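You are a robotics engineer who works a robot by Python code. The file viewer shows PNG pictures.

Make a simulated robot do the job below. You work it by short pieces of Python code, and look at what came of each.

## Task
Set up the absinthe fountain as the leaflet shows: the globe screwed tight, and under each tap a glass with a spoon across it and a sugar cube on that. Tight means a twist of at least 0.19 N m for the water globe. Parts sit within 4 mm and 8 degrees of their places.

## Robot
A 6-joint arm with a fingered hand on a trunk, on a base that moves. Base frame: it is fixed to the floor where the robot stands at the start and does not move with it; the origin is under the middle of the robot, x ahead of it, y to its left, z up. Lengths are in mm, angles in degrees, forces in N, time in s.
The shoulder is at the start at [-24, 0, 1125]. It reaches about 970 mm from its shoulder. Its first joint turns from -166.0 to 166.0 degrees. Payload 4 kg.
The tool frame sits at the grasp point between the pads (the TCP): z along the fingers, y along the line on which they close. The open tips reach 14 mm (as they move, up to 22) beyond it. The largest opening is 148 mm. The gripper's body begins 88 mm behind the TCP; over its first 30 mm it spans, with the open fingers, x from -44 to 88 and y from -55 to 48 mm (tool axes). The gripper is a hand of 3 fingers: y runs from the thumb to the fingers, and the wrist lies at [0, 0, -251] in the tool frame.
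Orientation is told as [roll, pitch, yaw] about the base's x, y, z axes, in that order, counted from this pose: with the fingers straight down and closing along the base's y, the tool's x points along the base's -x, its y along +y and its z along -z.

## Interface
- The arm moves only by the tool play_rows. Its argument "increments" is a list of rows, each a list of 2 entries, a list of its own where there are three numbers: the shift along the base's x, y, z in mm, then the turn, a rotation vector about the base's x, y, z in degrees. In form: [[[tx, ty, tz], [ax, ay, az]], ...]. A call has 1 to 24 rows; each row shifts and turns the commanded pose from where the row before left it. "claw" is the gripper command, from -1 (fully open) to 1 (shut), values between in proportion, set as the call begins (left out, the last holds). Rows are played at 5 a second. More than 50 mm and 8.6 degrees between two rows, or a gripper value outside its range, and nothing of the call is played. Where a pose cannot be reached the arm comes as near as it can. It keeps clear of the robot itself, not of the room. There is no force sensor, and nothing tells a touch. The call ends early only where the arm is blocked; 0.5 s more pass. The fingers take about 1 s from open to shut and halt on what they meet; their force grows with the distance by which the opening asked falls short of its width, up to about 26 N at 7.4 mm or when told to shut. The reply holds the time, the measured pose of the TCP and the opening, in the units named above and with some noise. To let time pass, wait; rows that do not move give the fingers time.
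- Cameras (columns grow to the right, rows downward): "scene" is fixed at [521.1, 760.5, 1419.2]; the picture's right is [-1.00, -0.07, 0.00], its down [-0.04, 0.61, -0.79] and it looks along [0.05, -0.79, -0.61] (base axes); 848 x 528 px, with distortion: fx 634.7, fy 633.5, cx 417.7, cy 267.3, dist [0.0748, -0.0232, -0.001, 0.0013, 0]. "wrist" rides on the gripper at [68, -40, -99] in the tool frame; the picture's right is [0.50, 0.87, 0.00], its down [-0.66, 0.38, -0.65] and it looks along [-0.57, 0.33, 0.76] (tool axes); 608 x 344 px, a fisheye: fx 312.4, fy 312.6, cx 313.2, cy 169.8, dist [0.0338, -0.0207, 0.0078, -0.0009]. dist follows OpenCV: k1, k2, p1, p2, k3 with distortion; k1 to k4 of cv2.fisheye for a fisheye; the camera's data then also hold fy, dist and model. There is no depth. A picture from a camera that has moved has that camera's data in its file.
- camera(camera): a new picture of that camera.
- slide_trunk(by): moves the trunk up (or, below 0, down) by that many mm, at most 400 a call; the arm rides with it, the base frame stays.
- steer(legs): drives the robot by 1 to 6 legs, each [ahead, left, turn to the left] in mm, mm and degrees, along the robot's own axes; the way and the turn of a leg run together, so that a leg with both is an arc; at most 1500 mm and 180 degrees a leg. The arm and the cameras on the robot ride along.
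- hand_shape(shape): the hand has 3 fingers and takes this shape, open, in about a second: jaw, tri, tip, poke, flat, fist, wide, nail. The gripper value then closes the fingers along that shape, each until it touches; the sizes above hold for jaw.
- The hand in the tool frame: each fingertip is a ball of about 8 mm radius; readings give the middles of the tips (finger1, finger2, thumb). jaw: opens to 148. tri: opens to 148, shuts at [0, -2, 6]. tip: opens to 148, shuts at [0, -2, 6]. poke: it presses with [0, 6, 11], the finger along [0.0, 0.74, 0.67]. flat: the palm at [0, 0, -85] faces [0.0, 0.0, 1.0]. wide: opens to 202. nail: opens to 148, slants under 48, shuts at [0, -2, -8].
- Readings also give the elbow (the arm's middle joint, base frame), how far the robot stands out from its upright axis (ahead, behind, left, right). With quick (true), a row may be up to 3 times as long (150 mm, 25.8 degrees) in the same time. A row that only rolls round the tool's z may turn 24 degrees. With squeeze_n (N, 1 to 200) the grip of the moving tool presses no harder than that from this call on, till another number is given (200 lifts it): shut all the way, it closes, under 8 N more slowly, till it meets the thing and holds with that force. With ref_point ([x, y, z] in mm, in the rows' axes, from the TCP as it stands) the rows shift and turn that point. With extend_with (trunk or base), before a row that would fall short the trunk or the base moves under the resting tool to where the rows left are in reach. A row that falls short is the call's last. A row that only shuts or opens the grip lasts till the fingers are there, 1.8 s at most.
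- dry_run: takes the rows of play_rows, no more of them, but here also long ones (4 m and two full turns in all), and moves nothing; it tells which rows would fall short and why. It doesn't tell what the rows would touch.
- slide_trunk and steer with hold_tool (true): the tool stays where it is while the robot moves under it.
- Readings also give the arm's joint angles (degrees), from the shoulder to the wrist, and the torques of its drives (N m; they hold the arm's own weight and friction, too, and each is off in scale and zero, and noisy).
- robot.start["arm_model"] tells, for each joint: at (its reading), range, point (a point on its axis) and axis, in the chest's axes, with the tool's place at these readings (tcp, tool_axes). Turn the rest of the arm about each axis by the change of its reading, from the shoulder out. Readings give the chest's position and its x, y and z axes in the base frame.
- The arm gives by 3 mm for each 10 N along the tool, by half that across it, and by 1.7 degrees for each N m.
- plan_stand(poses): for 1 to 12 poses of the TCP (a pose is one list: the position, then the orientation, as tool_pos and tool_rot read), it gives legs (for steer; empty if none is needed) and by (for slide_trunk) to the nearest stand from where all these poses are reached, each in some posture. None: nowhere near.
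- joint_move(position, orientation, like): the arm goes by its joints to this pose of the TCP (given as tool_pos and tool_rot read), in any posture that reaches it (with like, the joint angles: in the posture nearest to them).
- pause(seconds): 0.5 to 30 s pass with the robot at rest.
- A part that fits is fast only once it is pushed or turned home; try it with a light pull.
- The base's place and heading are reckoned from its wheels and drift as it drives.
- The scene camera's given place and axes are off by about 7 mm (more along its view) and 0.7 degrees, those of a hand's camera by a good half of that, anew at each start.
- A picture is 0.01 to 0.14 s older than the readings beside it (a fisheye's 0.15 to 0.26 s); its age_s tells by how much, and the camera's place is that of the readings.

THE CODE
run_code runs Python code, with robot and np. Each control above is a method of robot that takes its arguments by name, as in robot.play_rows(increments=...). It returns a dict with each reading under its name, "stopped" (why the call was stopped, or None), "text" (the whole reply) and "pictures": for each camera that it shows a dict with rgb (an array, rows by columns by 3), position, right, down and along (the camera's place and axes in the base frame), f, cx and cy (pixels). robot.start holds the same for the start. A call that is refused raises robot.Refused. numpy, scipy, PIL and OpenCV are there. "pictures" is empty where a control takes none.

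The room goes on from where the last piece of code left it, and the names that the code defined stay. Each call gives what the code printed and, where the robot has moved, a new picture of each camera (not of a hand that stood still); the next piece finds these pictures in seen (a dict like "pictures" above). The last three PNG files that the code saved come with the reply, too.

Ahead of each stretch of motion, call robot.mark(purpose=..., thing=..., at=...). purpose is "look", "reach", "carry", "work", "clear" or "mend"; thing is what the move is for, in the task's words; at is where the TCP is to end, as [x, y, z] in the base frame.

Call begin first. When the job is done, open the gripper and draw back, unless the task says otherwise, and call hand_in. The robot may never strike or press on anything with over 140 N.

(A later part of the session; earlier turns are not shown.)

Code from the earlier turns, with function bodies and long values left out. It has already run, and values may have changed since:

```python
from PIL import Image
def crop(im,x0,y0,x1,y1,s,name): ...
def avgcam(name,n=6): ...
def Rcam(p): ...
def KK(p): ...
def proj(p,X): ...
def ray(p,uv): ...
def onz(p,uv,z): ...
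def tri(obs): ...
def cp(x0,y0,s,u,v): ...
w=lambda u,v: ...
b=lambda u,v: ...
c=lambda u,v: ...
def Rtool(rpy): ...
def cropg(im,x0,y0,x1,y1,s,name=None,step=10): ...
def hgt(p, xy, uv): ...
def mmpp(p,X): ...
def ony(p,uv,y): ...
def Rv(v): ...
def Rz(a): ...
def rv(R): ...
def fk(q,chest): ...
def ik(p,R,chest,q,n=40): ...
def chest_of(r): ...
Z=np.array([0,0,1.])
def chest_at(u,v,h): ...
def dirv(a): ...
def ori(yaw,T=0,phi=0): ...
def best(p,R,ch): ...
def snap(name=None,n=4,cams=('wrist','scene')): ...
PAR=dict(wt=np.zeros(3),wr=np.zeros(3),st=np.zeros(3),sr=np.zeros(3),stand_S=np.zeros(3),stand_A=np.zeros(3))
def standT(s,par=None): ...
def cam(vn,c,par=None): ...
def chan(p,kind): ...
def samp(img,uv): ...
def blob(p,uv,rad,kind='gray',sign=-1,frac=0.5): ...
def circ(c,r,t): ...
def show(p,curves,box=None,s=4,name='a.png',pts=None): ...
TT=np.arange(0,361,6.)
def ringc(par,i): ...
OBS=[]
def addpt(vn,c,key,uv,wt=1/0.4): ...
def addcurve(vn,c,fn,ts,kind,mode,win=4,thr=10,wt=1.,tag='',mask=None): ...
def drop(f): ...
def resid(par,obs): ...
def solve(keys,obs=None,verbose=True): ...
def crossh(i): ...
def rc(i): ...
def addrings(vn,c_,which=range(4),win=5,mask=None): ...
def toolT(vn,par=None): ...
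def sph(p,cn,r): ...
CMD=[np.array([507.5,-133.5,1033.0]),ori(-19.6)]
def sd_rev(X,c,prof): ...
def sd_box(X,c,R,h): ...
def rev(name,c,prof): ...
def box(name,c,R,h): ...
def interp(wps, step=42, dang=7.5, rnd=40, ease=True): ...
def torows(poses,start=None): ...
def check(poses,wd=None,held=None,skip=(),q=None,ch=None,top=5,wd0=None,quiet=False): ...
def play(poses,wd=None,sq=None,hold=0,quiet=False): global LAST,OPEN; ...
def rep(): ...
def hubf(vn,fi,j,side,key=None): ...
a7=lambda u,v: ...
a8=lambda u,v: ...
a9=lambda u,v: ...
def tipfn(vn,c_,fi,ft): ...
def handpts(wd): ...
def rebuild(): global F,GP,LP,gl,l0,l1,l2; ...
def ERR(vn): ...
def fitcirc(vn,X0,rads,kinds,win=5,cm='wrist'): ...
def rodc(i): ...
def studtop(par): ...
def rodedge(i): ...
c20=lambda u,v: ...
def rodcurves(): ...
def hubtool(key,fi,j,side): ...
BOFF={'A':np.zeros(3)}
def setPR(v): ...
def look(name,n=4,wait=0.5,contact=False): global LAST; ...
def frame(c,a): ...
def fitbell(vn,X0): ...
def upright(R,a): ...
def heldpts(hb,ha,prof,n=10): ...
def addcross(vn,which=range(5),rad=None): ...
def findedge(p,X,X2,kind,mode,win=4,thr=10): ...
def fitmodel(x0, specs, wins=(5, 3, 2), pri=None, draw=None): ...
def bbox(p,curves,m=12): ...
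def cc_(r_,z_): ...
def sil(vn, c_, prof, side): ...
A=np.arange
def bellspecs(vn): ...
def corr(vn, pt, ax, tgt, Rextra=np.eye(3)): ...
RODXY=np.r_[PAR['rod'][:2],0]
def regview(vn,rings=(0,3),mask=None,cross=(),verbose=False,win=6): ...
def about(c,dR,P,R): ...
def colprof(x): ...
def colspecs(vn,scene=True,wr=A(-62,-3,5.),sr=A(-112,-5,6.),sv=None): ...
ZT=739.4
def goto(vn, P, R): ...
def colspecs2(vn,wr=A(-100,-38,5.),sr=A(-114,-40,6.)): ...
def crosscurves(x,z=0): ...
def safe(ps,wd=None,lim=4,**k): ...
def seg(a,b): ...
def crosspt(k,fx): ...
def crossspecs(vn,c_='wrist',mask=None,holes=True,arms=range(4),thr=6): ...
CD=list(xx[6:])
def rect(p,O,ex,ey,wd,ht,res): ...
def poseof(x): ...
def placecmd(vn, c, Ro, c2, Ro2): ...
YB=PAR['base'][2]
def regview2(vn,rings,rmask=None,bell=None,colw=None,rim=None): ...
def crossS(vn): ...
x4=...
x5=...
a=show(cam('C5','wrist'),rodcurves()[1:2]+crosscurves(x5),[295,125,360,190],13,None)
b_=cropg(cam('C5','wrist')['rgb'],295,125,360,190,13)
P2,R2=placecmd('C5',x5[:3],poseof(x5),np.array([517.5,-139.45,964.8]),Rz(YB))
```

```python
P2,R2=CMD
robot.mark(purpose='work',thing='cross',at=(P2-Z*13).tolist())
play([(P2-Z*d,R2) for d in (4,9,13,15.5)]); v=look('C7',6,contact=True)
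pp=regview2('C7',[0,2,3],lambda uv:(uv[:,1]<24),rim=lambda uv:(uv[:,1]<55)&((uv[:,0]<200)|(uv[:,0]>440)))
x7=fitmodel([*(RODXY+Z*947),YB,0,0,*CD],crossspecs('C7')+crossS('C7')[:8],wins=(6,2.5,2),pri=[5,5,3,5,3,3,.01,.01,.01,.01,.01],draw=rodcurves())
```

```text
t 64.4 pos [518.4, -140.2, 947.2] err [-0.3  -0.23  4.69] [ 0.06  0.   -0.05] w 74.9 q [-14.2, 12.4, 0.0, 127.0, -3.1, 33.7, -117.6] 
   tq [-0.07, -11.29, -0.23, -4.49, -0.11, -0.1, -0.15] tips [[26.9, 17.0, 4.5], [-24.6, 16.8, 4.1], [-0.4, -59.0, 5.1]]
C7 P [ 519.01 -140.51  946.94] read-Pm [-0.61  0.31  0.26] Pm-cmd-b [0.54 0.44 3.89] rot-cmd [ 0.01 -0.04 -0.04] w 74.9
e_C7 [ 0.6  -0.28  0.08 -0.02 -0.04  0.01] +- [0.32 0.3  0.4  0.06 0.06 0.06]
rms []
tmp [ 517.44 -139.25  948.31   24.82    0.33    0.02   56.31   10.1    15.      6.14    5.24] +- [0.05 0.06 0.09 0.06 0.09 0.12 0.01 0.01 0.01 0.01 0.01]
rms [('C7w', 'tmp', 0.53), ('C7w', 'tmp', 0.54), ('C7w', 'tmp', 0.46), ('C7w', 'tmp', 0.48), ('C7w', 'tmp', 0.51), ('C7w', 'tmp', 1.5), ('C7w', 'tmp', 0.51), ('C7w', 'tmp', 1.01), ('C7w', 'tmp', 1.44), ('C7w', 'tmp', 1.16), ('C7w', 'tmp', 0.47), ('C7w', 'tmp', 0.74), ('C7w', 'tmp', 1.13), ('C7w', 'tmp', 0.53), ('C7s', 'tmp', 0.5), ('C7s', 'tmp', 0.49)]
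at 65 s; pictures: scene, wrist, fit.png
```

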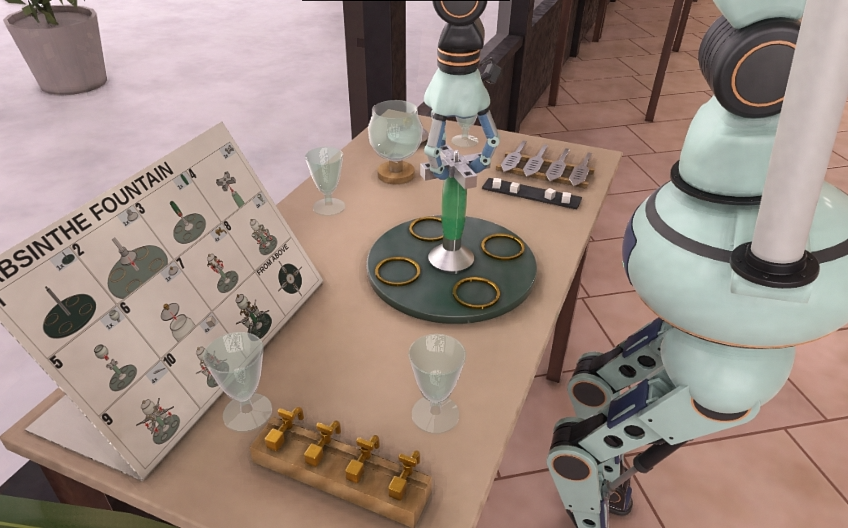

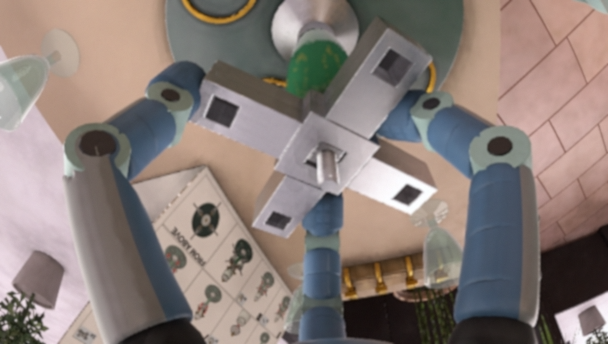

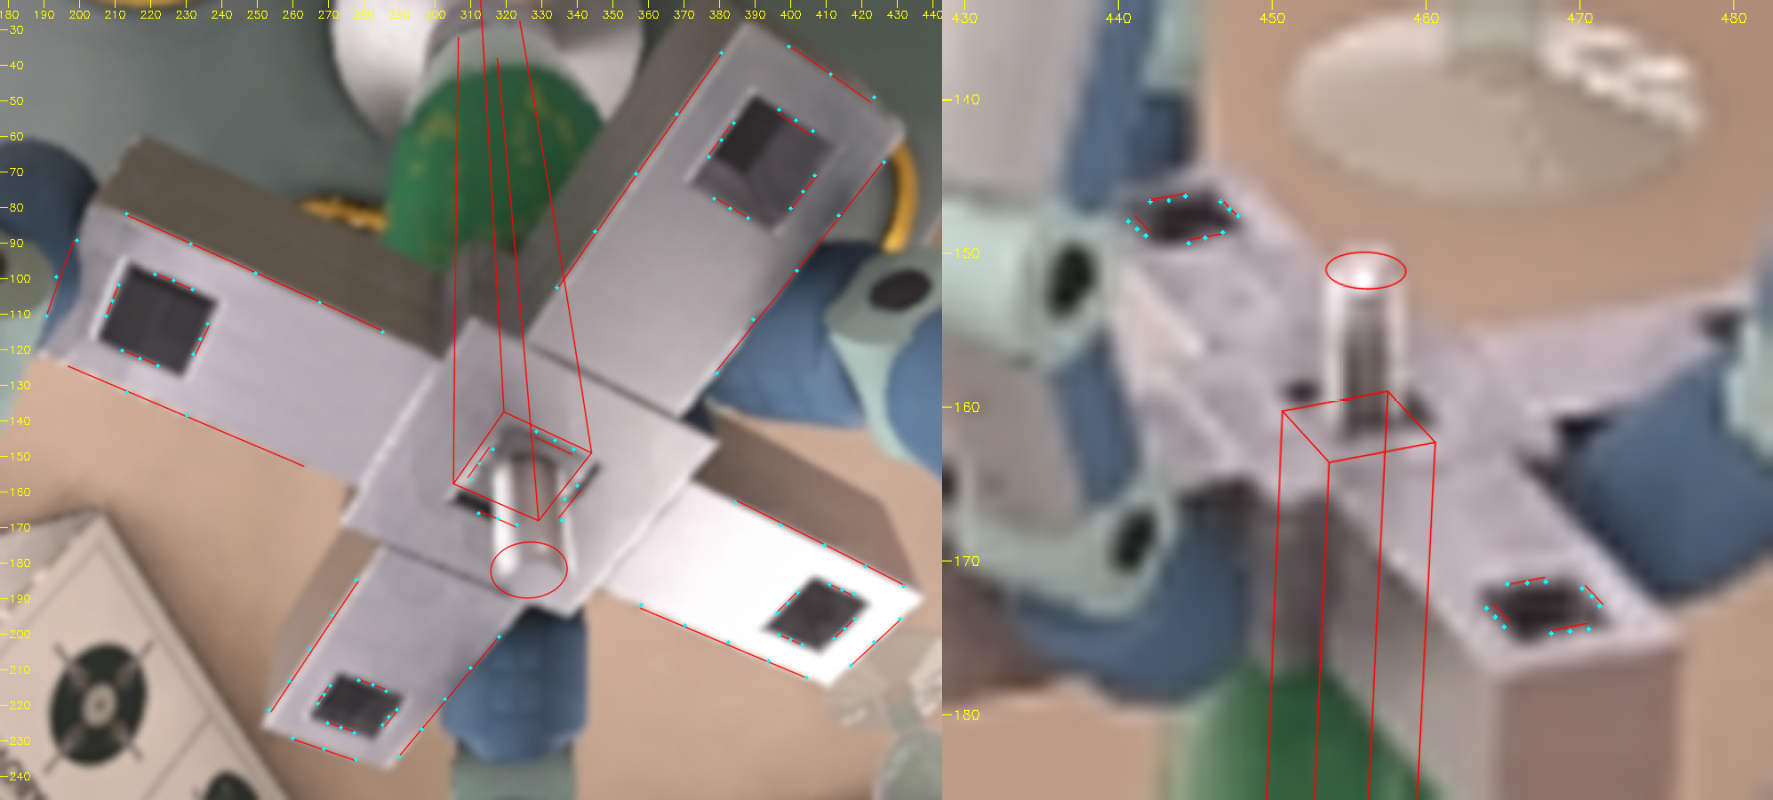

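```python
cropg(cam('C7','scene')['rgb'],355,90,440,195,11,'a.png')
a=cropg(cam('B4','wrist')['rgb'],15,60,160,190,7);b_=cropg(cam('B7','wrist')['rgb'],0,120,115,270,6); h=min(a.shape[0],b_.shape[0]); Image.fromarray(np.hstack([a[:h],b_[:h]])).save('b.png')
cropg(cam('B3','wrist')['rgb'],15,50,160,175,8,'c.png')
```

```text
at 65 s; pictures: a.png, b.png, c.png
```

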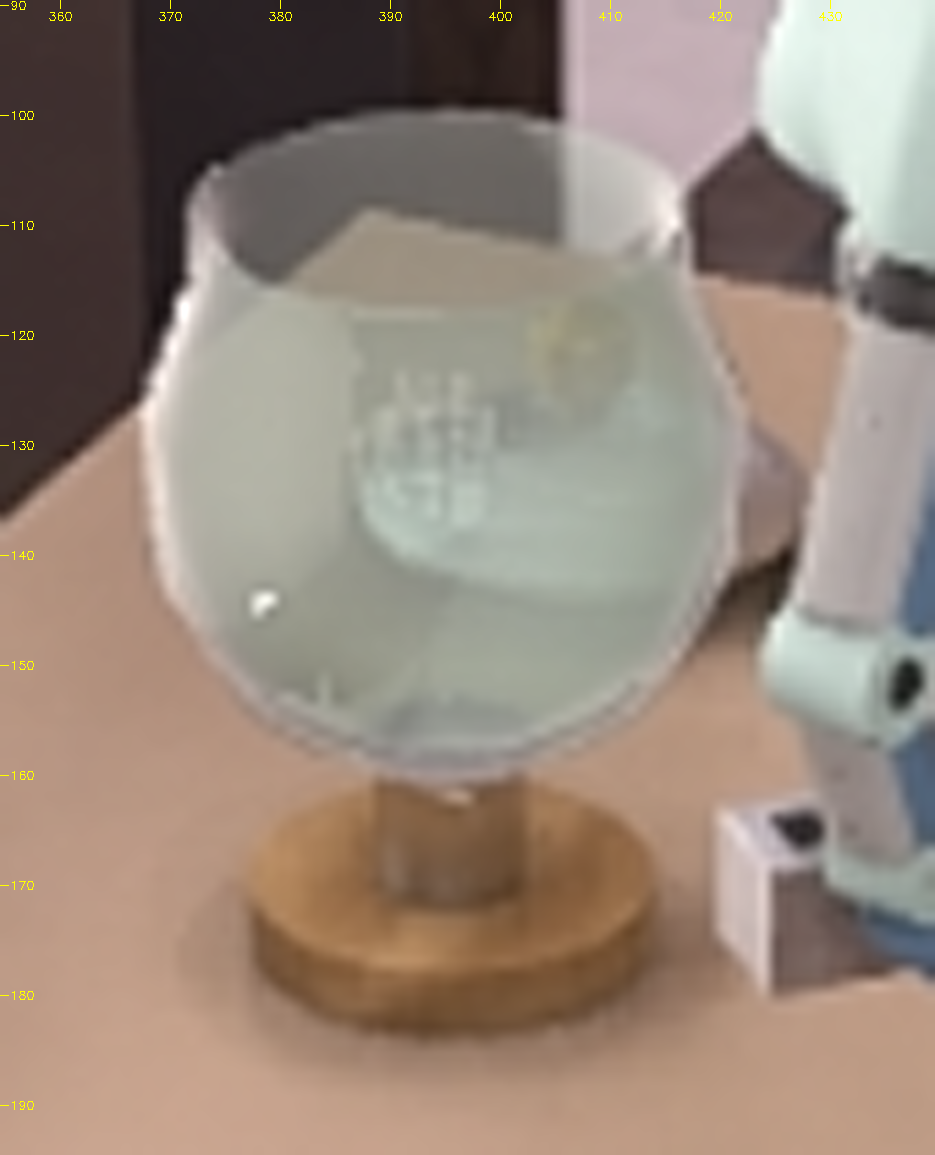

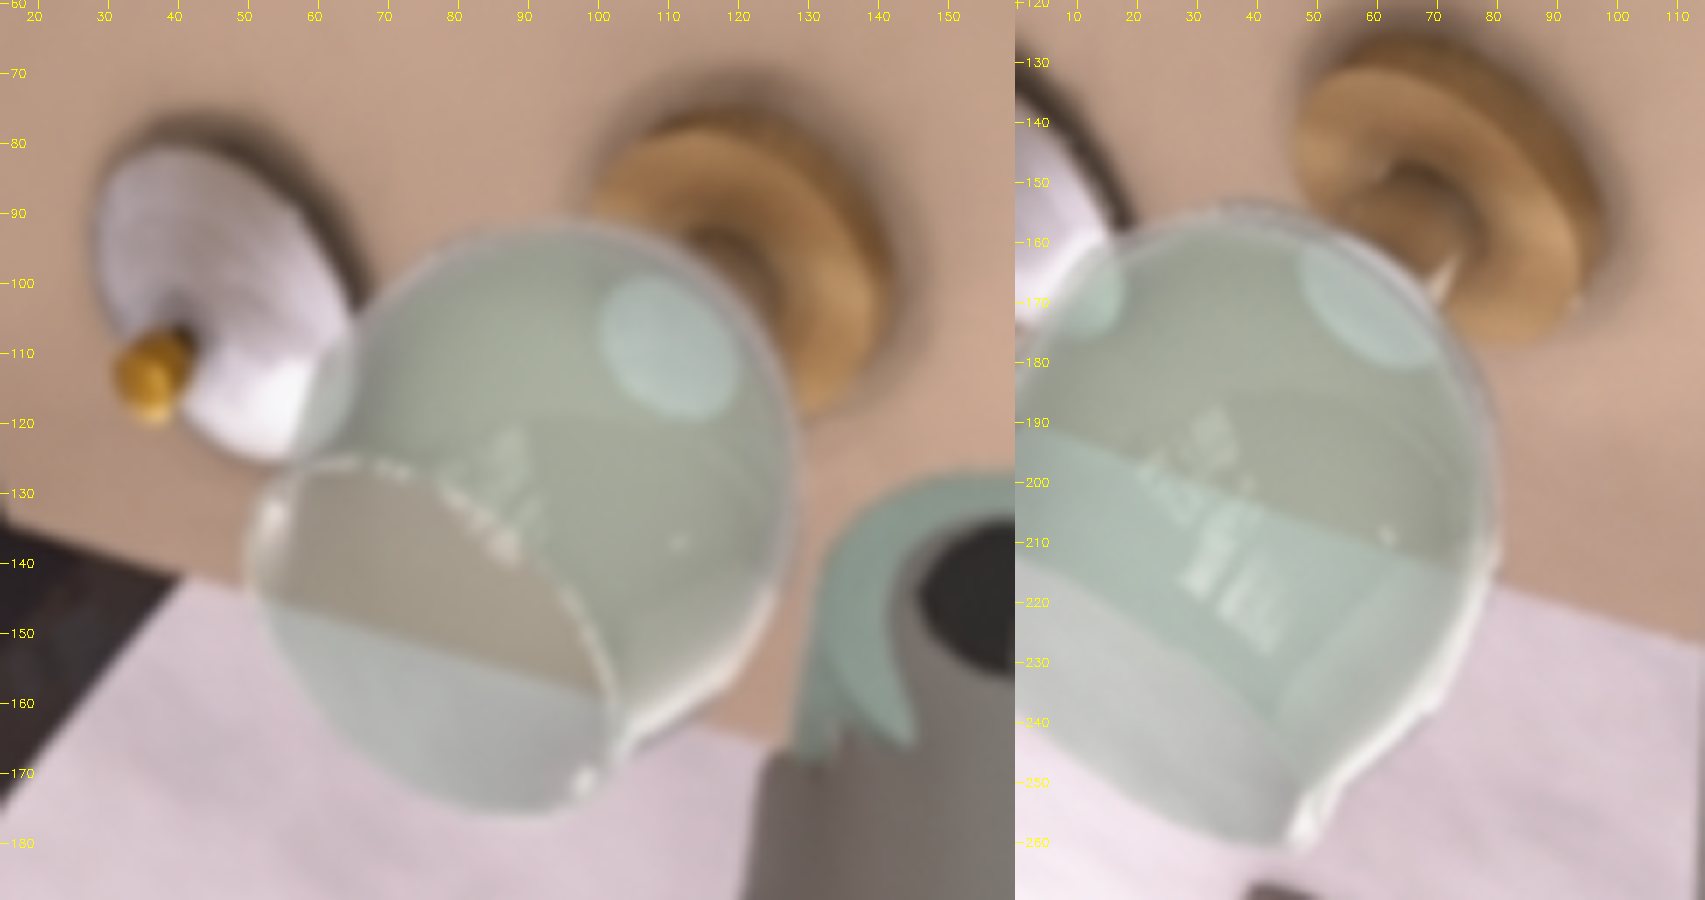

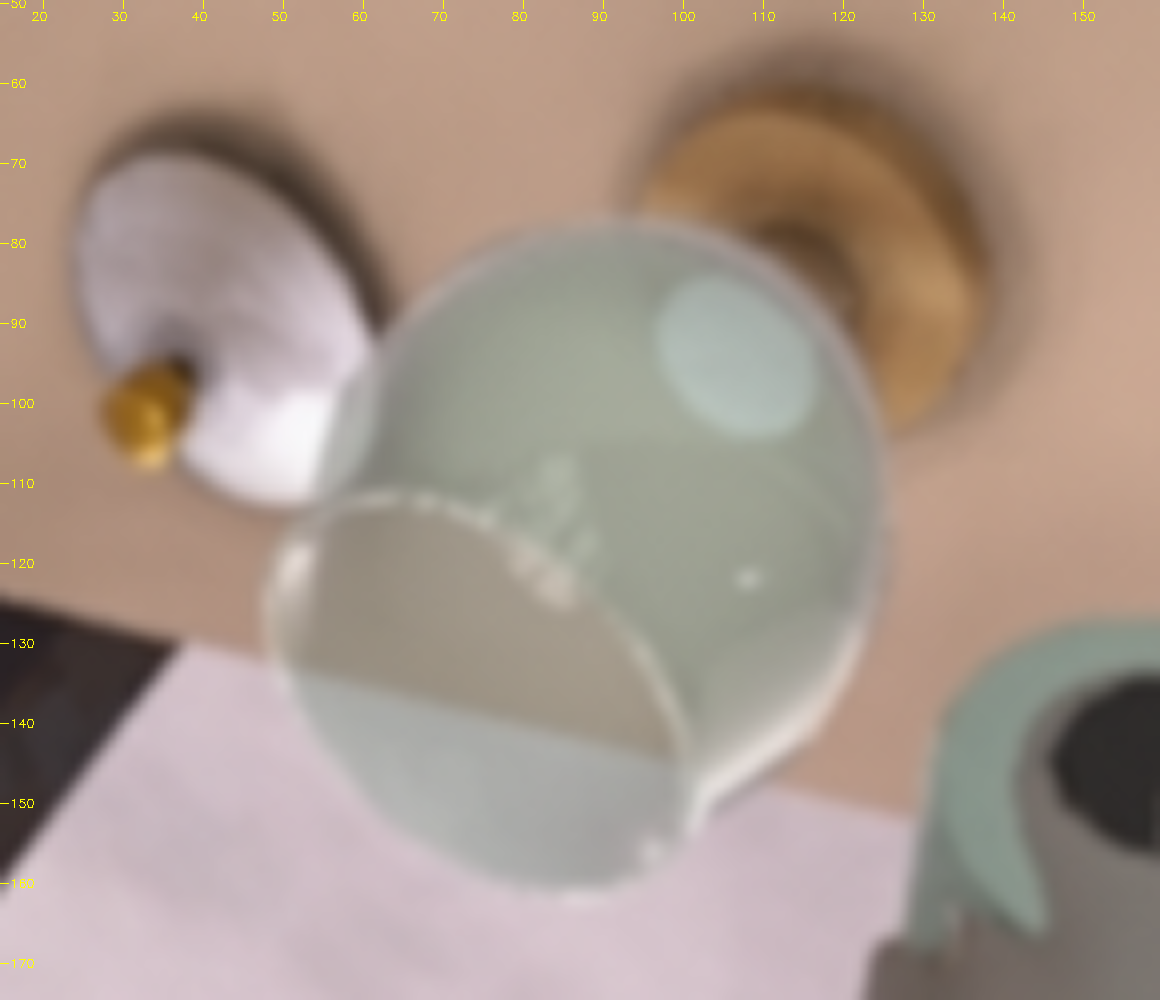

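```python
g1=tri([(cam('C7','scene'),(394.4,108.8)),(cam('B4','wrist'),(76.5,150.5)),(cam('B3','wrist'),(74.5,136.5))]); print(g1)
g0=tri([(cam('C7','scene'),(395.6,169.3)),(cam('B7','wrist'),(70,154.5))]); print(g0)
xg=fitmodel([*g1[0],47,755,40],[(vn,c_,lambda x,t:circ(x[:3],x[3],t),A(0,360,10),'rgb',0,5,None) for vn,c_ in[('C7','scene'),('B4','wrist'),('B3','wrist')]]+[('C7','scene',lambda x,t:circ([x[0],x[1],x[4]],x[5],t),A(-30,215,10),'rgb',0,4,None)],wins=(3,2,2))
Image.open('fit.png').save('a.png')
GZ=np.array([-118,-108,-95,-80,-60,-40,-25,-12,0.])
def gprof(x): return np.c_[x[5:14],GZ]
S=[(vn,c_,lambda x,t,sd=sd,vn=vn,c_=c_:sil(vn,c_,gprof(x),sd)(x,t),A(-104,-6,4.),'rgb',0,5,None) for vn,c_ in[('C7','scene'),('B7','wrist'),('B4','wrist')] for sd in(1,-1)]
xp=fitmodel([*xg[:3],0,0,22,38,49,56,57,56,50,47,47],S,wins=(3,2,2),pri=[.5,.5,.01,.01,.01]+[3]*9)
```

```text
(array([ 643.11, -462.84,  887.24]), [array([0.5, 0.7]), array([-0.2,  0.8]), array([-0.2,  0.5])])
(array([ 644.05, -464.17,  749.76]), [array([0.1, 0.3]), array([-0.2,  0.5])])
tmp [ 643.08 -463.79  888.48   44.89  751.91   40.03] +- [0.25 0.49 0.35 0.13 0.47 0.34]
rms [('C7s', 'tmp', 0.55), ('B4w', 'tmp', 0.8), ('B3w', 'tmp', 0.74)]
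tmp [ 643.91 -465.29  888.48   -0.     -0.     22.     30.57   40.43   50.9    56.5    56.65   50.22   46.44   46.73] +- [0.15 0.26 0.01 0.01 0.01 3.   0.51 0.32 0.25 0.22 0.24 0.28 0.32 1.17]
rms [('B7w', 'tmp', 0.75), ('B4w', 'tmp', 0.49), ('B4w', 'tmp', 0.75)]
at 65 s; pictures: none, as the robot has not moved
```

View /workdir/runs/start0/fit.png

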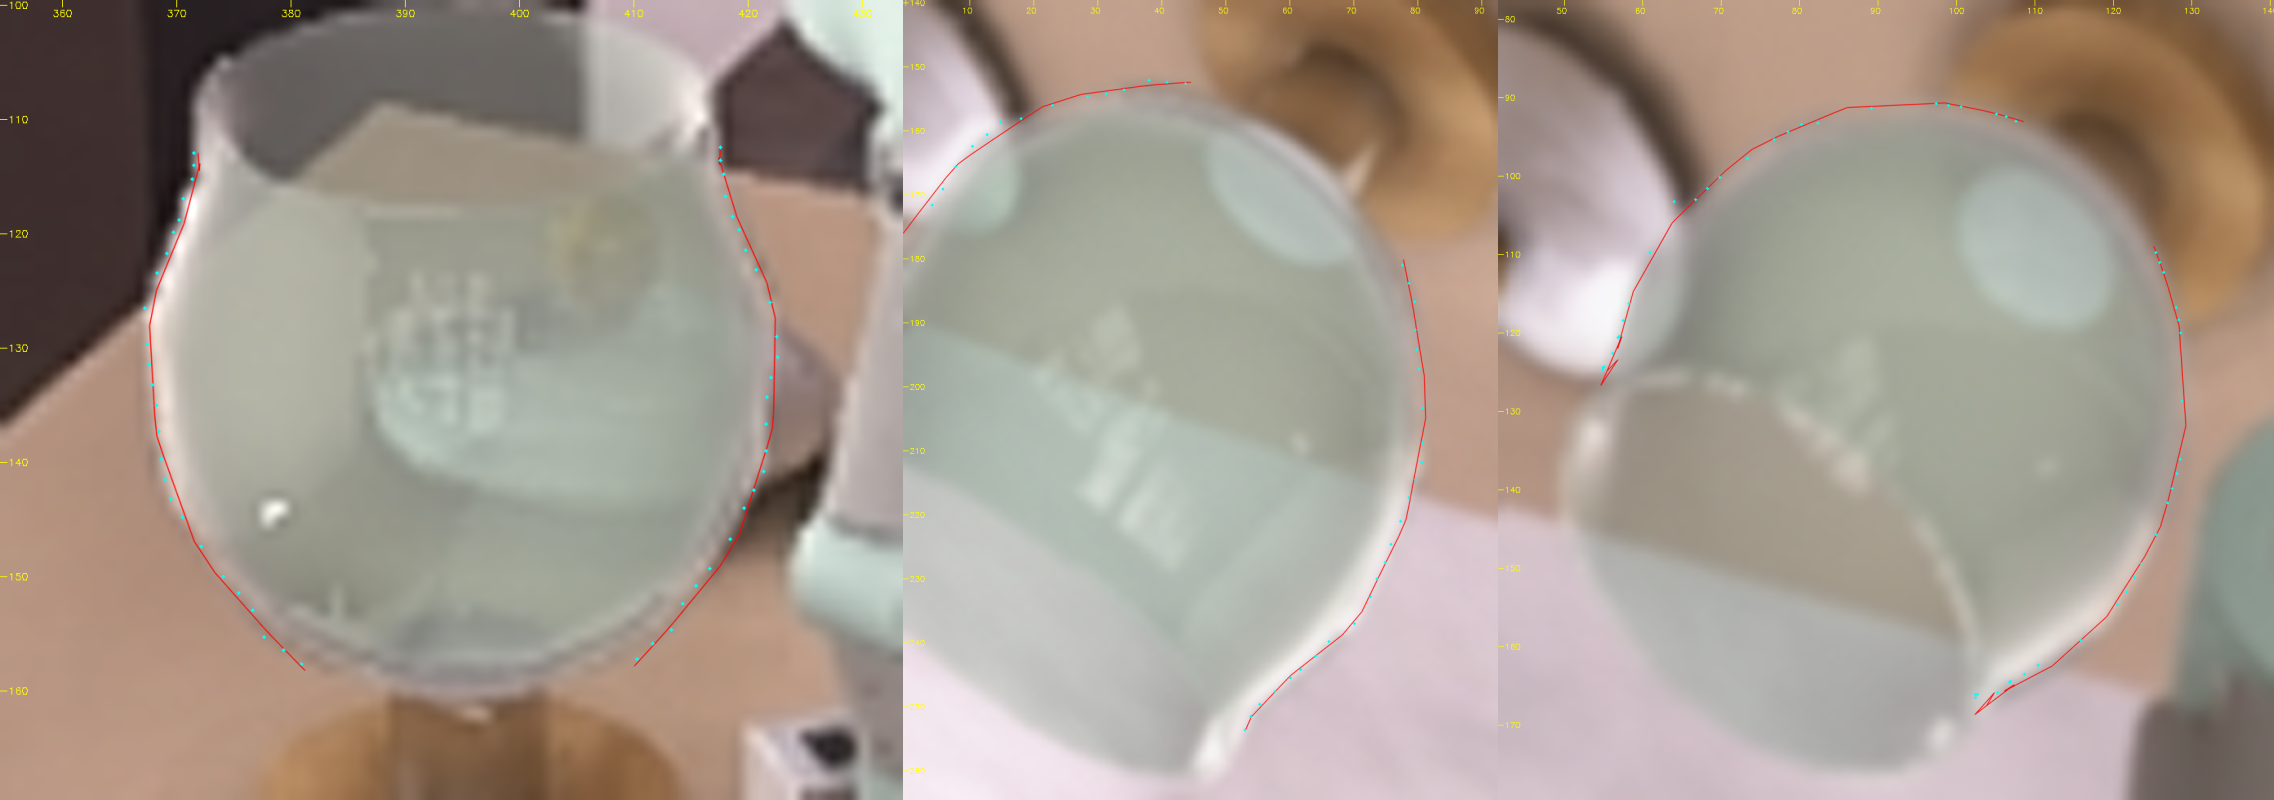

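View /workdir/runs/start0/a.png

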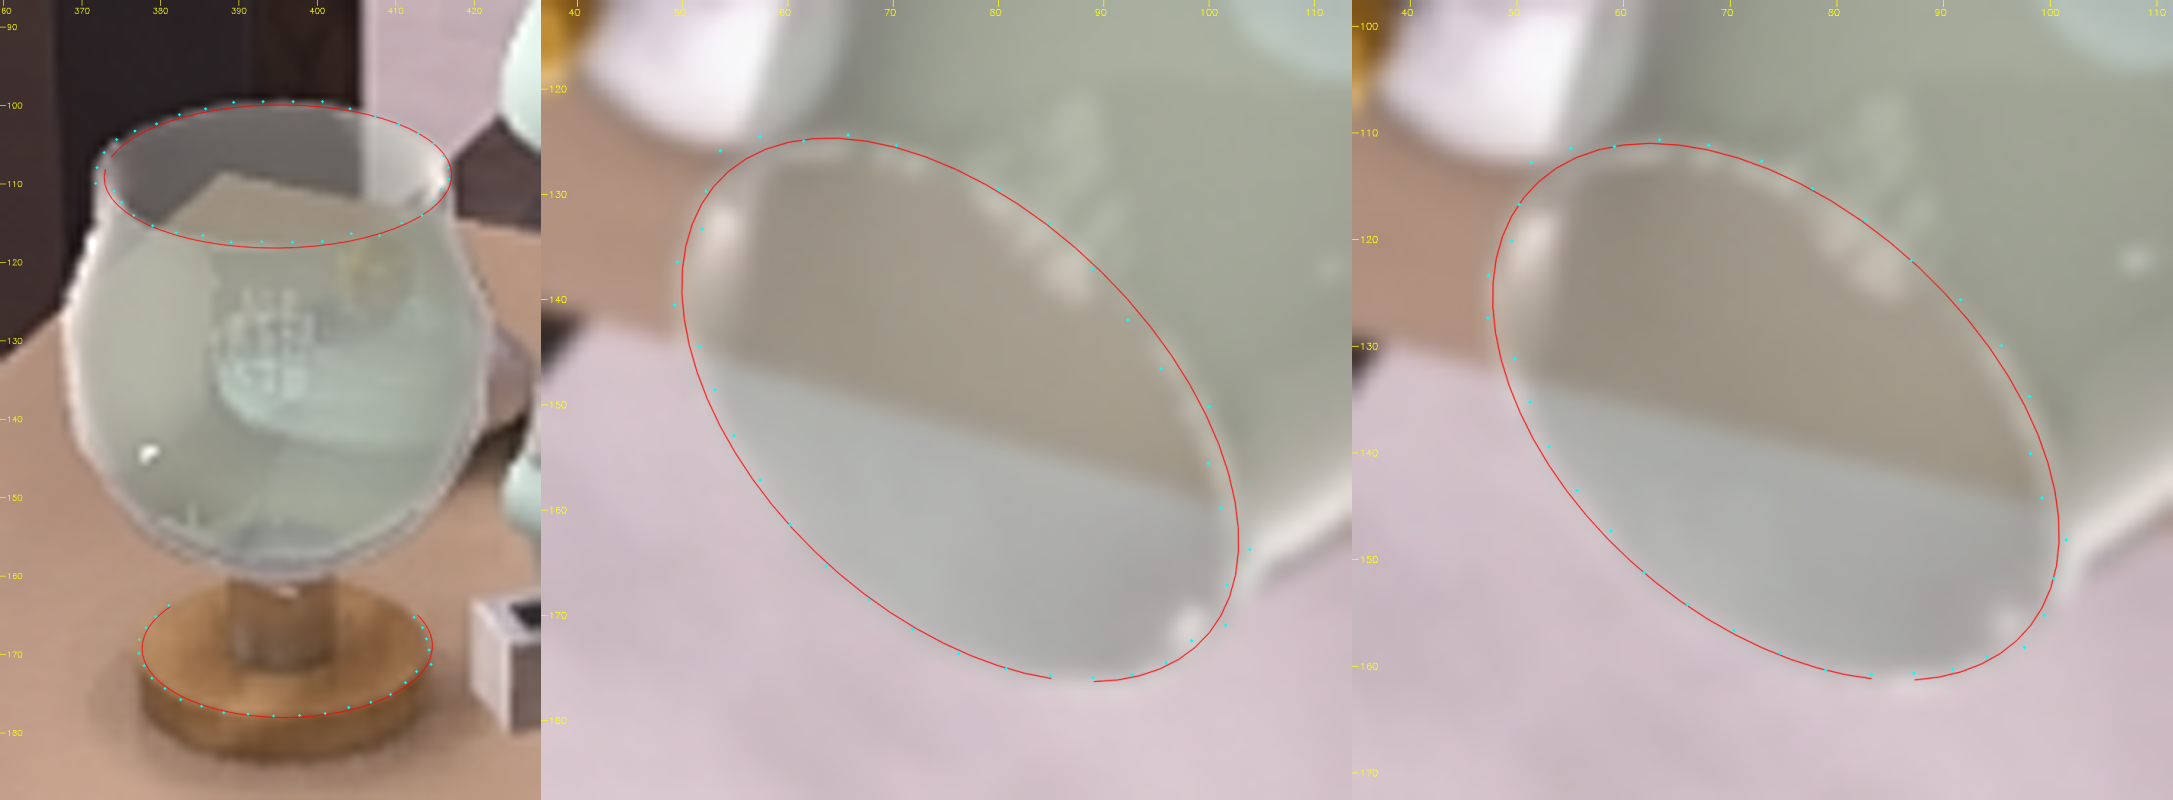

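```python
GC=np.array([643.8,-465,888.5]); GLOBE=[(15,0),(15,22),(30.6,29),(40.4,42),(51,57),(56.5,77),(56.5,97),(50.2,112),(46.4,125),(46.4,137)]
rev('globe',GC-Z*137,GLOBE); rev('stand',[*GC[:2],ZT],[(40,0),(40,12)])
ZC=948.0
box('crossA',RODXY+Z*(ZC-9.7),Rz(YB),[56.3,10,9.7]); box('crossB',RODXY+Z*(ZC-9.7),Rz(YB+90),[56.3,10,9.7])
rev('rod',[*RODXY[:2],754],[(8.3,0),(8.3,191.6),(4,191.7),(4,211)])
Rg=ori(32); Pg=GC-Z*39-BOFF['A']
P_,R_=CMD
ps=interp([(P_+Z*62,R_),([590,-320,1000],ori(29)),(Pg+Z*78,Rg)],rnd=45)
safe(ps,140,wd0=140,lim=3); safe([(Pg+Z*40,Rg),(Pg+Z*20,Rg),(Pg,Rg)],140,wd0=140,q=check(ps,140,quiet=True)[0][-1],lim=1)
robot.mark(purpose='clear',thing='cross',at=(P_+Z*62).tolist())
play([(P_+Z*3,R_)],140,hold=1,quiet=True)
robot.mark(purpose='reach',thing='water globe',at=Pg.tolist())
play(ps); v=look('D1',6)
def globecurves(vn,c_,x): return [frame(x[:3],x[3:5])(46.2,0,TT),frame(x[:3],x[3:5])(15,-137,TT),frame(x[:3],x[3:5])(19,-113,TT)]+[sil(vn,c_,np.array(GLOBE)-[0,137],sd)(x,A(-112,-2,2.)) for sd in(1,-1)]
show(cam('D1','wrist'),globecurves('D1','wrist',np.r_[GC,0,0]),[100,0,540,260],4)
```

```text
n 12 ikerr 0.0 qend [  16.   43.    0.   73.    3.   57. -159.] maxdq [5. 5. 0. 7. 1. 6. 6.] min|J6| 34.0
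  clear [('crossB', (16.4, 0, 35)), ('crossA', (23.4, 0, 23)), ('globe', (33.5, 10, 35)), ('rod', (59.9, 0, 6)), ('col', (60.0, 0, 11))]
n 3 ikerr 0.0 qend [  16.   50.    0.   74.    3.   49. -159.] maxdq [0. 3. 0. 1. 0. 4. 0.] min|J6| 49.0
  clear [('globe', (8.0, 2, 27)), ('glassA', (63.1, 1, 23)), ('stand', (89.5, 2, 35)), ('table', (93.3, 2, 11)), ('lid', (111.2, 2, 35))]
t 68.6 pos [643.7, -465.1, 928.5] err [-0.32 -1.09  1.54] [ 0.22  0.02 -0.2 ] w 139.2 q [16.6, 42.9, 0.0, 73.0, 2.9, 57.1, -159.5] 
   tq [0.18, -22.48, -0.5, -7.37, -0.12, 0.04, -0.03] tips [[66.8, 38.8, 5.7], [-67.4, 38.9, 6.6], [0.2, -79.4, 5.8]]
D1 P [ 643.6  -464.82  928.09] read-Pm [0.19 0.04 0.25] Pm-cmd-b [-0.29  0.26  0.85] rot-cmd [ 0.23 -0.02 -0.24] w 139.2
at 69 s; pictures: scene, wrist, a.png
```

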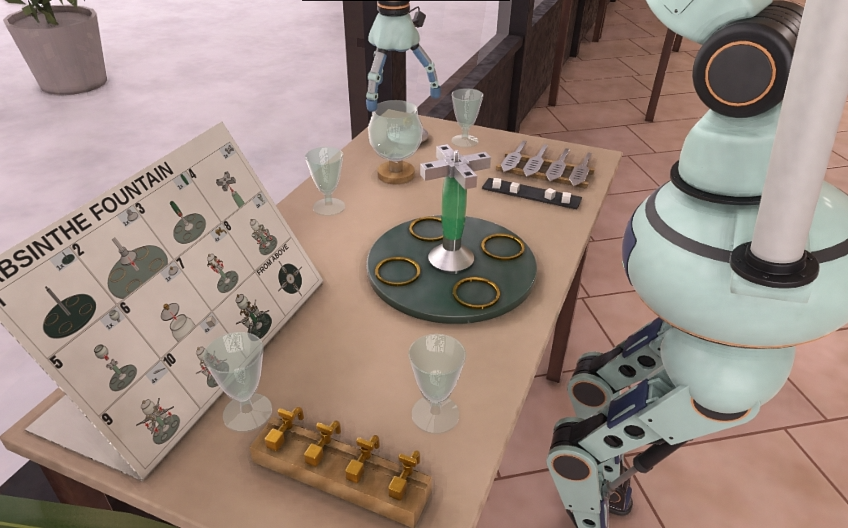

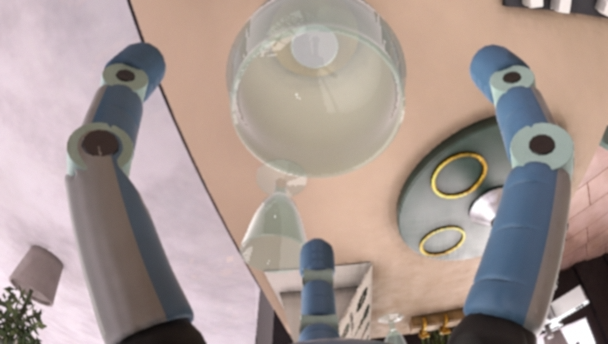

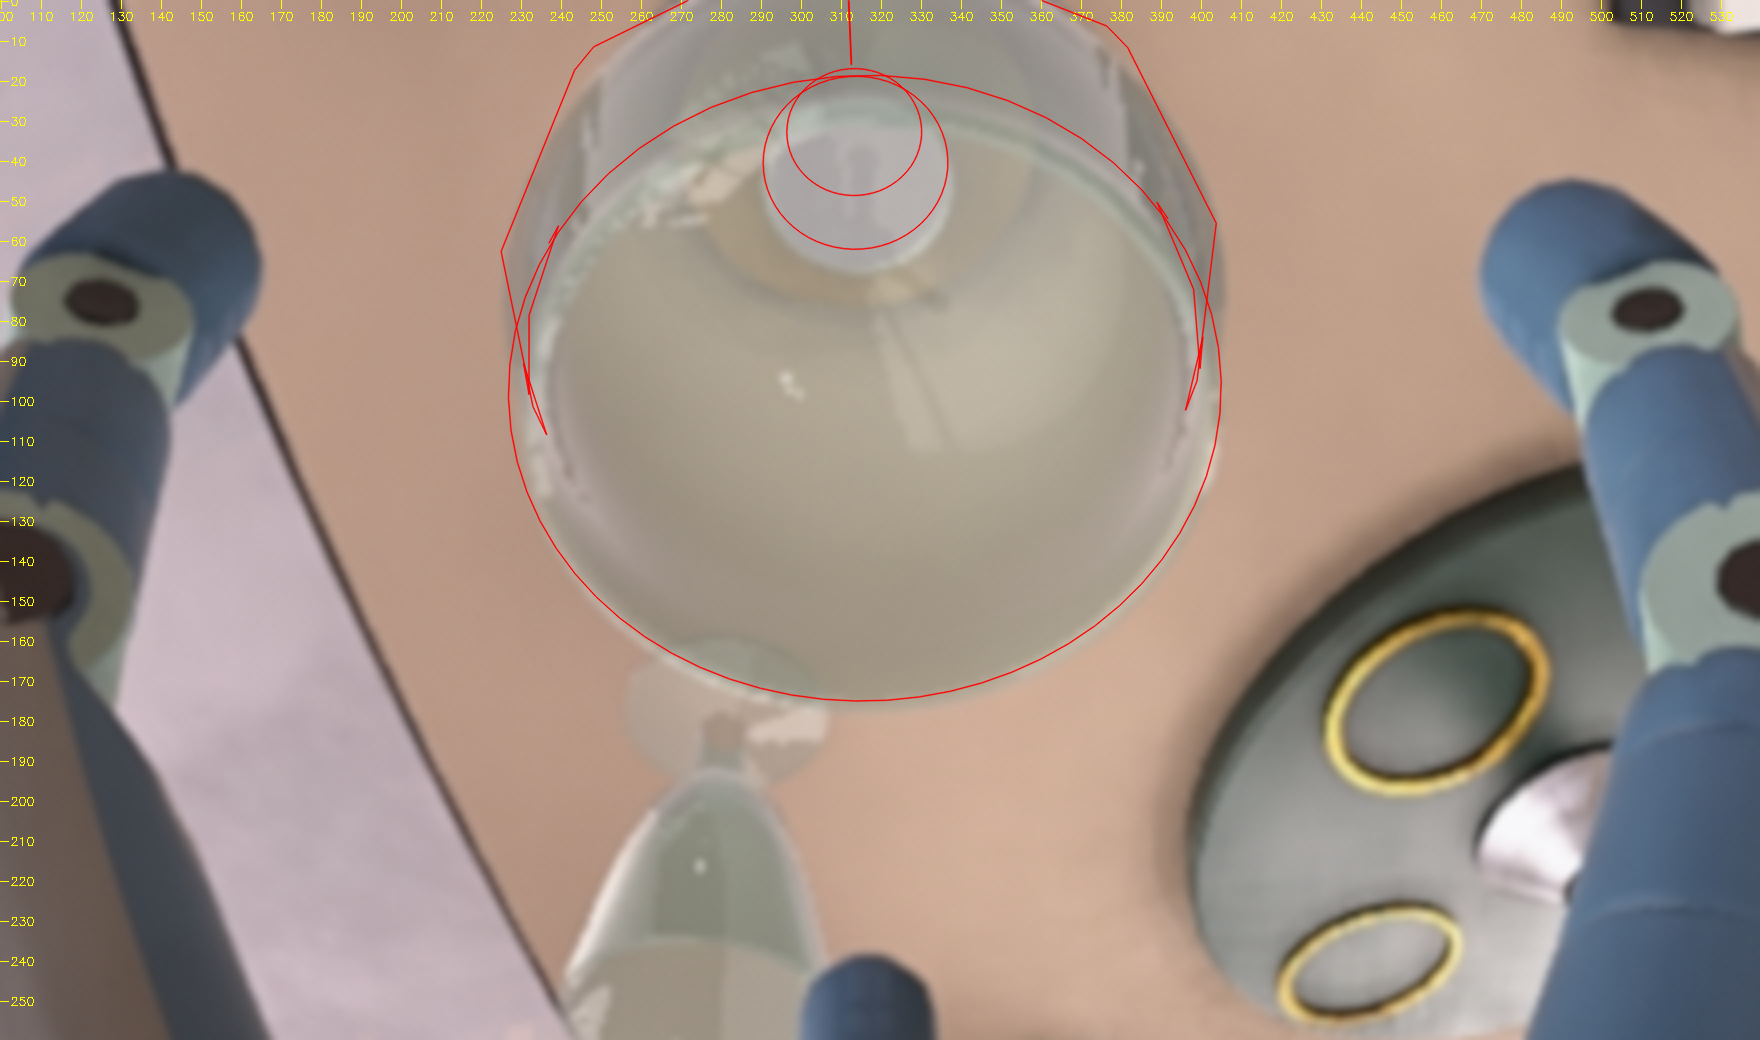

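```python
pp=regview2('D1',[0,3],lambda uv:uv[:,0]<492)
def globespecs(vn,svn=None,rimts=None,disc=True,sc=A(-100,-20,5.),wsil=None):
    p=cam(vn,'wrist'); az=np.degrees(np.arctan2(*(p['position']-toolT(vn)[0])[1::-1])); svn=svn or vn
    S=[(vn,'wrist',cc_(lambda x:x[5],0),A(az+75,az+286,7) if rimts is None else az+rimts,'rgb',0,3,None)]
    if disc: S.append((vn,'wrist',cc_(lambda x:x[6],lambda x:x[7]),A(az+50,az+311,10),'rgb',0,3,None))
    for sd in (1,-1):
        S.append((svn,'scene',sil(svn,'scene',np.array(GLOBE)-[0,137],sd),sc,'rgb',0,5,None))
        if wsil is not None: S.append((vn,'wrist',sil(vn,'wrist',np.array(GLOBE)-[0,137],sd),wsil,'rgb',0,3,None))
    return S
S=globespecs('D1','C7')+[('C7','scene',cc_(lambda x:x[5],0),A(190,300,10),'rgb',0,5,None)]+[(k,'wrist',cc_(lambda x:x[6],lambda x:x[7]),A(0,360,20),'rgb',0,3,None) for k in('B3','B4')]
xg=fitmodel([*(GC+[.8,1.8,0]),0,0,45.7,20,-110],S,wins=(4,2.5,2),pri=[4,4,2,.01,.01,2,3,9])
Image.open('fit.png').save('a.png')
```

```text
e_D1 [-0.49 -0.45 -0.34 -0.04  0.02  0.06] +- [0.31 0.38 0.36 0.05 0.06 0.05]
rms []
tmp [ 643.81 -463.15  888.9     0.     -0.     45.58   19.06 -107.05] +- [0.07 0.1  0.24 0.01 0.01 0.14 0.09 0.32]
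rms [('D1w', 'tmp', 0.75), ('C7s', 'tmp', 0.56), ('C7s', 'tmp', 0.48)]
at 69 s; pictures: none, as the robot has not moved
```

```python
GC=xg[:3].copy(); rev('globe',GC-Z*137,GLOBE)
Pg,Rg_=goto('D1',GC-Z*40,Rg); Rg_=Rv([-.2,0,0])@Rg_
ps=interp([(Pg+Z*50,Rg_),(Pg,Rg_)],step=28,rnd=15); safe(ps,140,wd0=140,lim=2,top=2)
play(ps); play([],0,sq=12,hold=1); v=look('D2',wait=0,contact=True)
x2=fitmodel([*GC,0,0,*xg[5:]],globespecs('D2',rimts=A(0,360,7),sc=A(-104,-70,4.)),wins=(5,2.5,2),pri=[4,4,2,3,3,.2,.2,.3])
P,R=toolT('D2'); print('in tool',R.T@(x2[:3]-P))
```

```text
n 4 ikerr 0.2 qend [  16.   50.    0.   74.    3.   49. -159.] maxdq [0. 2. 0. 1. 0. 3. 0.] min|J6| 49.0
  clear [('globe', (7.3, 3, 26)), ('glassA', (60.8, 2, 23))]
t 70.4 pos [644.6, -461.6, 849.2] err [-0.12  0.29  1.09] [-0.02 -0.02 -0.2 ] w 139.2 q [15.8, 49.6, 0.0, 74.2, 2.5, 48.8, -158.8] 
   tq [0.27, -22.6, -0.38, -7.8, 0.02, -0.05, -0.06] tips [[66.8, 38.8, 5.7], [-67.4, 38.9, 6.6], [0.2, -79.4, 5.8]]
t 72.3 pos [645.0, -461.2, 849.2] err [0.28 0.69 1.09] [-0.11 -0.07 -0.2 ] w 105.8 q [15.8, 49.6, 0.0, 74.2, 2.5, 48.7, -158.8] 
   tq [0.73, -23.13, -0.24, -7.32, -0.03, 0.02, -0.1] tips [[53.4, 29.9, 5.6], [-51.5, 29.7, 6.0], [-0.5, -61.5, 5.4]]
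D2 P [ 645.07 -462.25  849.29] read-Pm [-0.07  1.05 -0.09] Pm-cmd-b [0.58 0.63 0.64] rot-cmd [-0.03 -0.09 -0.23] w 105.8
tmp [ 643.38 -463.42  889.98    0.32   -0.26   45.42   18.96 -106.88] +- [0.1  0.19 0.17 0.07 0.05 0.13 0.07 0.26]
rms [('D2w', 'tmp', 0.62), ('D2s', 'tmp', 0.7)]
in tool [  2.09  -0.28 -40.69]
at 72 s; pictures: scene, wrist
```

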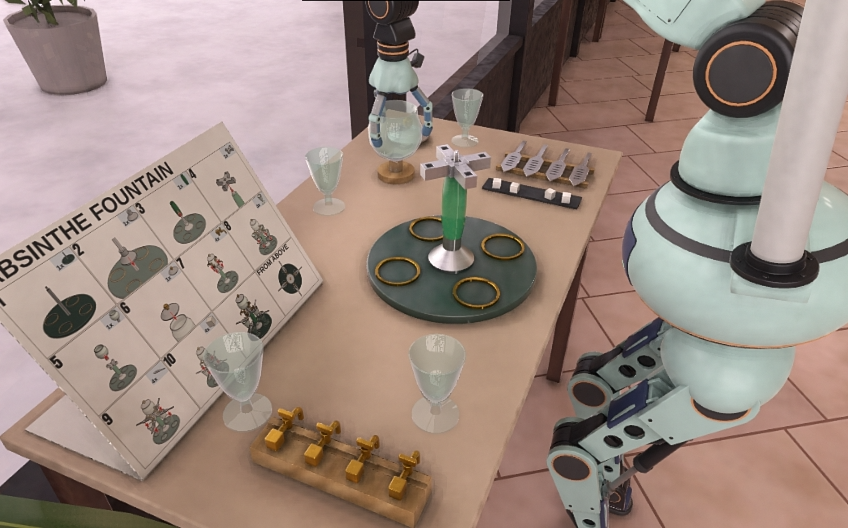

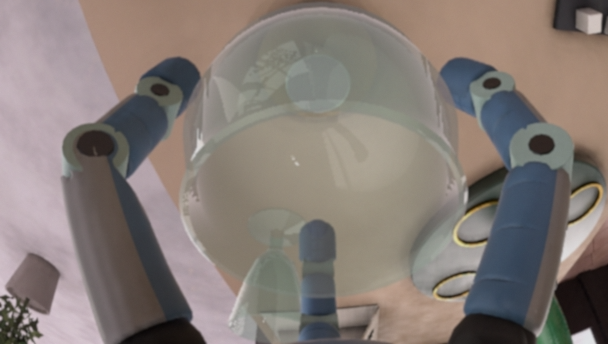

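```python
robot.mark(purpose='carry',thing='water globe',at=[517.6,-139.5,1058])
play(interp([(CMD[0]+Z*50,CMD[1])],step=15)); v=look('D3',4,wait=0)
cropg(cam('D3','scene')['rgb'],355,60,440,195,8,'a.png')
```

```text
t 73.6 pos [644.6, -462.6, 898.3] err [-0.12 -0.71  0.19] [-0.11 -0.07 -0.2 ] w 103.0 q [16.0, 45.1, 0.0, 74.0, 2.4, 53.4, -158.7] 
   tq [0.78, -23.78, -0.22, -8.82, 0.05, 0.1, -0.13] tips [[53.5, 31.8, 6.1], [-49.5, 27.0, 5.5], [0.0, -60.9, 5.9]]
D3 P [ 644.98 -462.87  898.38] read-Pm [-0.58  0.27  0.03] Pm-cmd-b [ 0.69 -0.   -0.38] rot-cmd [-0.02 -0.04 -0.21] w 103.0
at 74 s; pictures: scene, wrist, a.png
```

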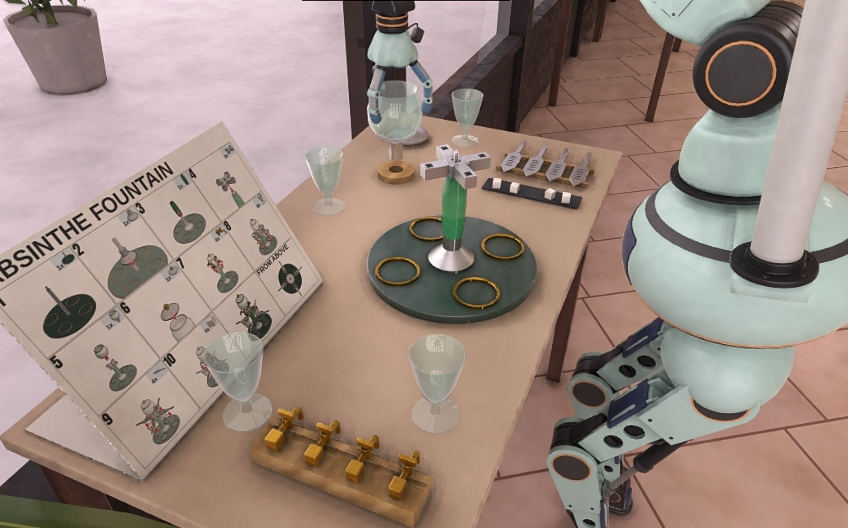

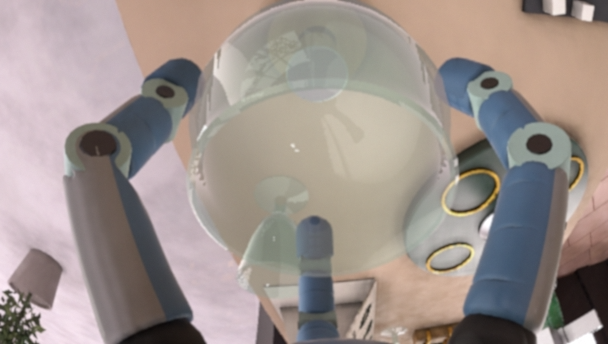

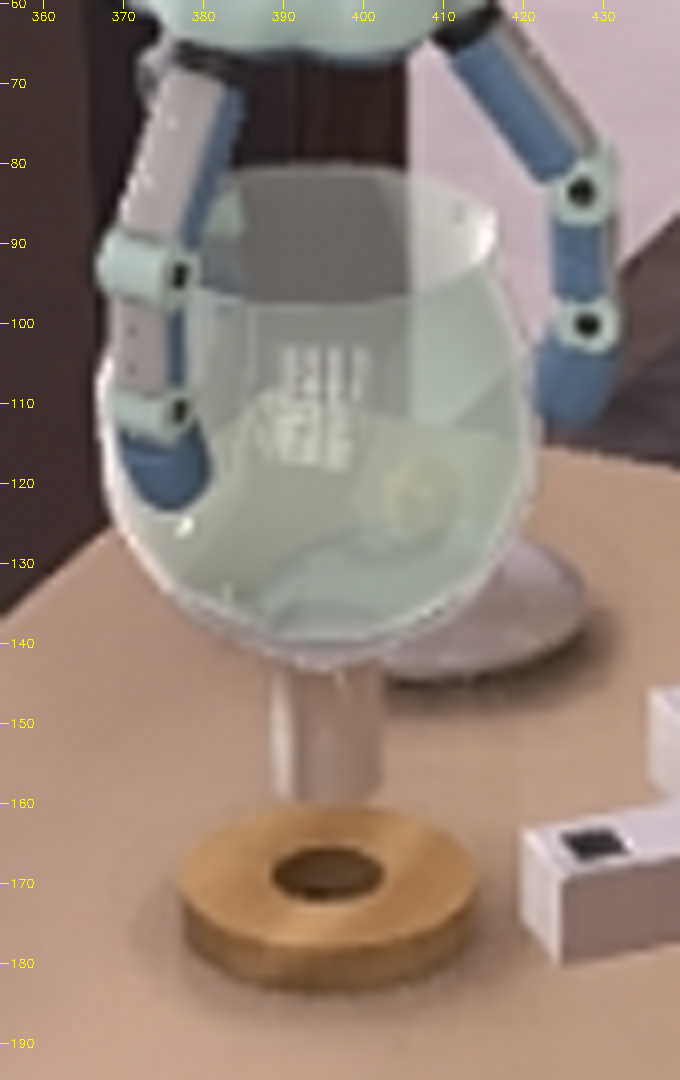

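```python
x3=fitmodel([*(GC+Z*43),0,0,*xg[5:]],globespecs('D3',rimts=A(0,360,7),sc=A(-104,-70,4.)),wins=(6,2.5,2),pri=[4,4,5,3,3,.2,.2,.3])
P,R=toolT('D3'); print('in tool',R.T@(x3[:3]-P))
play([],0,sq=20,hold=2); v=look('D4',4,wait=0)
x4=fitmodel(x3,globespecs('D4',rimts=A(0,360,7),sc=A(-104,-70,4.)),wins=(5,2.5,2),pri=[4,4,5,3,3,.2,.2,.3])
P,R=toolT('D4'); print('in tool',R.T@(x4[:3]-P))
Image.open('fit.png').save('b.png')
```

```text
tmp [ 643.13 -462.64  929.47   -1.49    0.07   45.06   19.04 -106.89] +- [0.11 0.21 0.2  0.08 0.06 0.14 0.08 0.27]
rms [('D3w', 'tmp', 0.79), ('D3s', 'tmp', 0.96), ('D3s', 'tmp', 0.76)]
in tool [  1.49   1.06 -31.09]
t 74.1 pos [644.6, -462.6, 898.1] err [-0.12 -0.71 -0.01] [-0.02 -0.02 -0.2 ] w 102.1 q [16.0, 45.1, 0.0, 73.9, 2.4, 53.5, -158.7] 
   tq [0.76, -24.56, -0.5, -8.35, -0.02, 0.03, -0.09] tips [[53.5, 31.8, 6.1], [-50.7, 28.4, 6.4], [-0.1, -59.7, 5.6]]
D4 P [ 644.96 -462.88  898.22] read-Pm [-0.56  0.29  0.07] Pm-cmd-b [ 0.66 -0.02 -0.62] rot-cmd [ 0.04 -0.   -0.21] w 102.1
tmp [ 642.35 -463.23  929.85   -1.23   -0.11   44.67   18.98 -106.77] +- [0.1  0.2  0.19 0.08 0.06 0.14 0.08 0.27]
rms [('D4w', 'tmp', 0.83), ('D4s', 'tmp', 0.91), ('D4s', 'tmp', 0.63)]
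in tool [  2.45   1.01 -31.63]
at 74 s; pictures: scene, wrist
```

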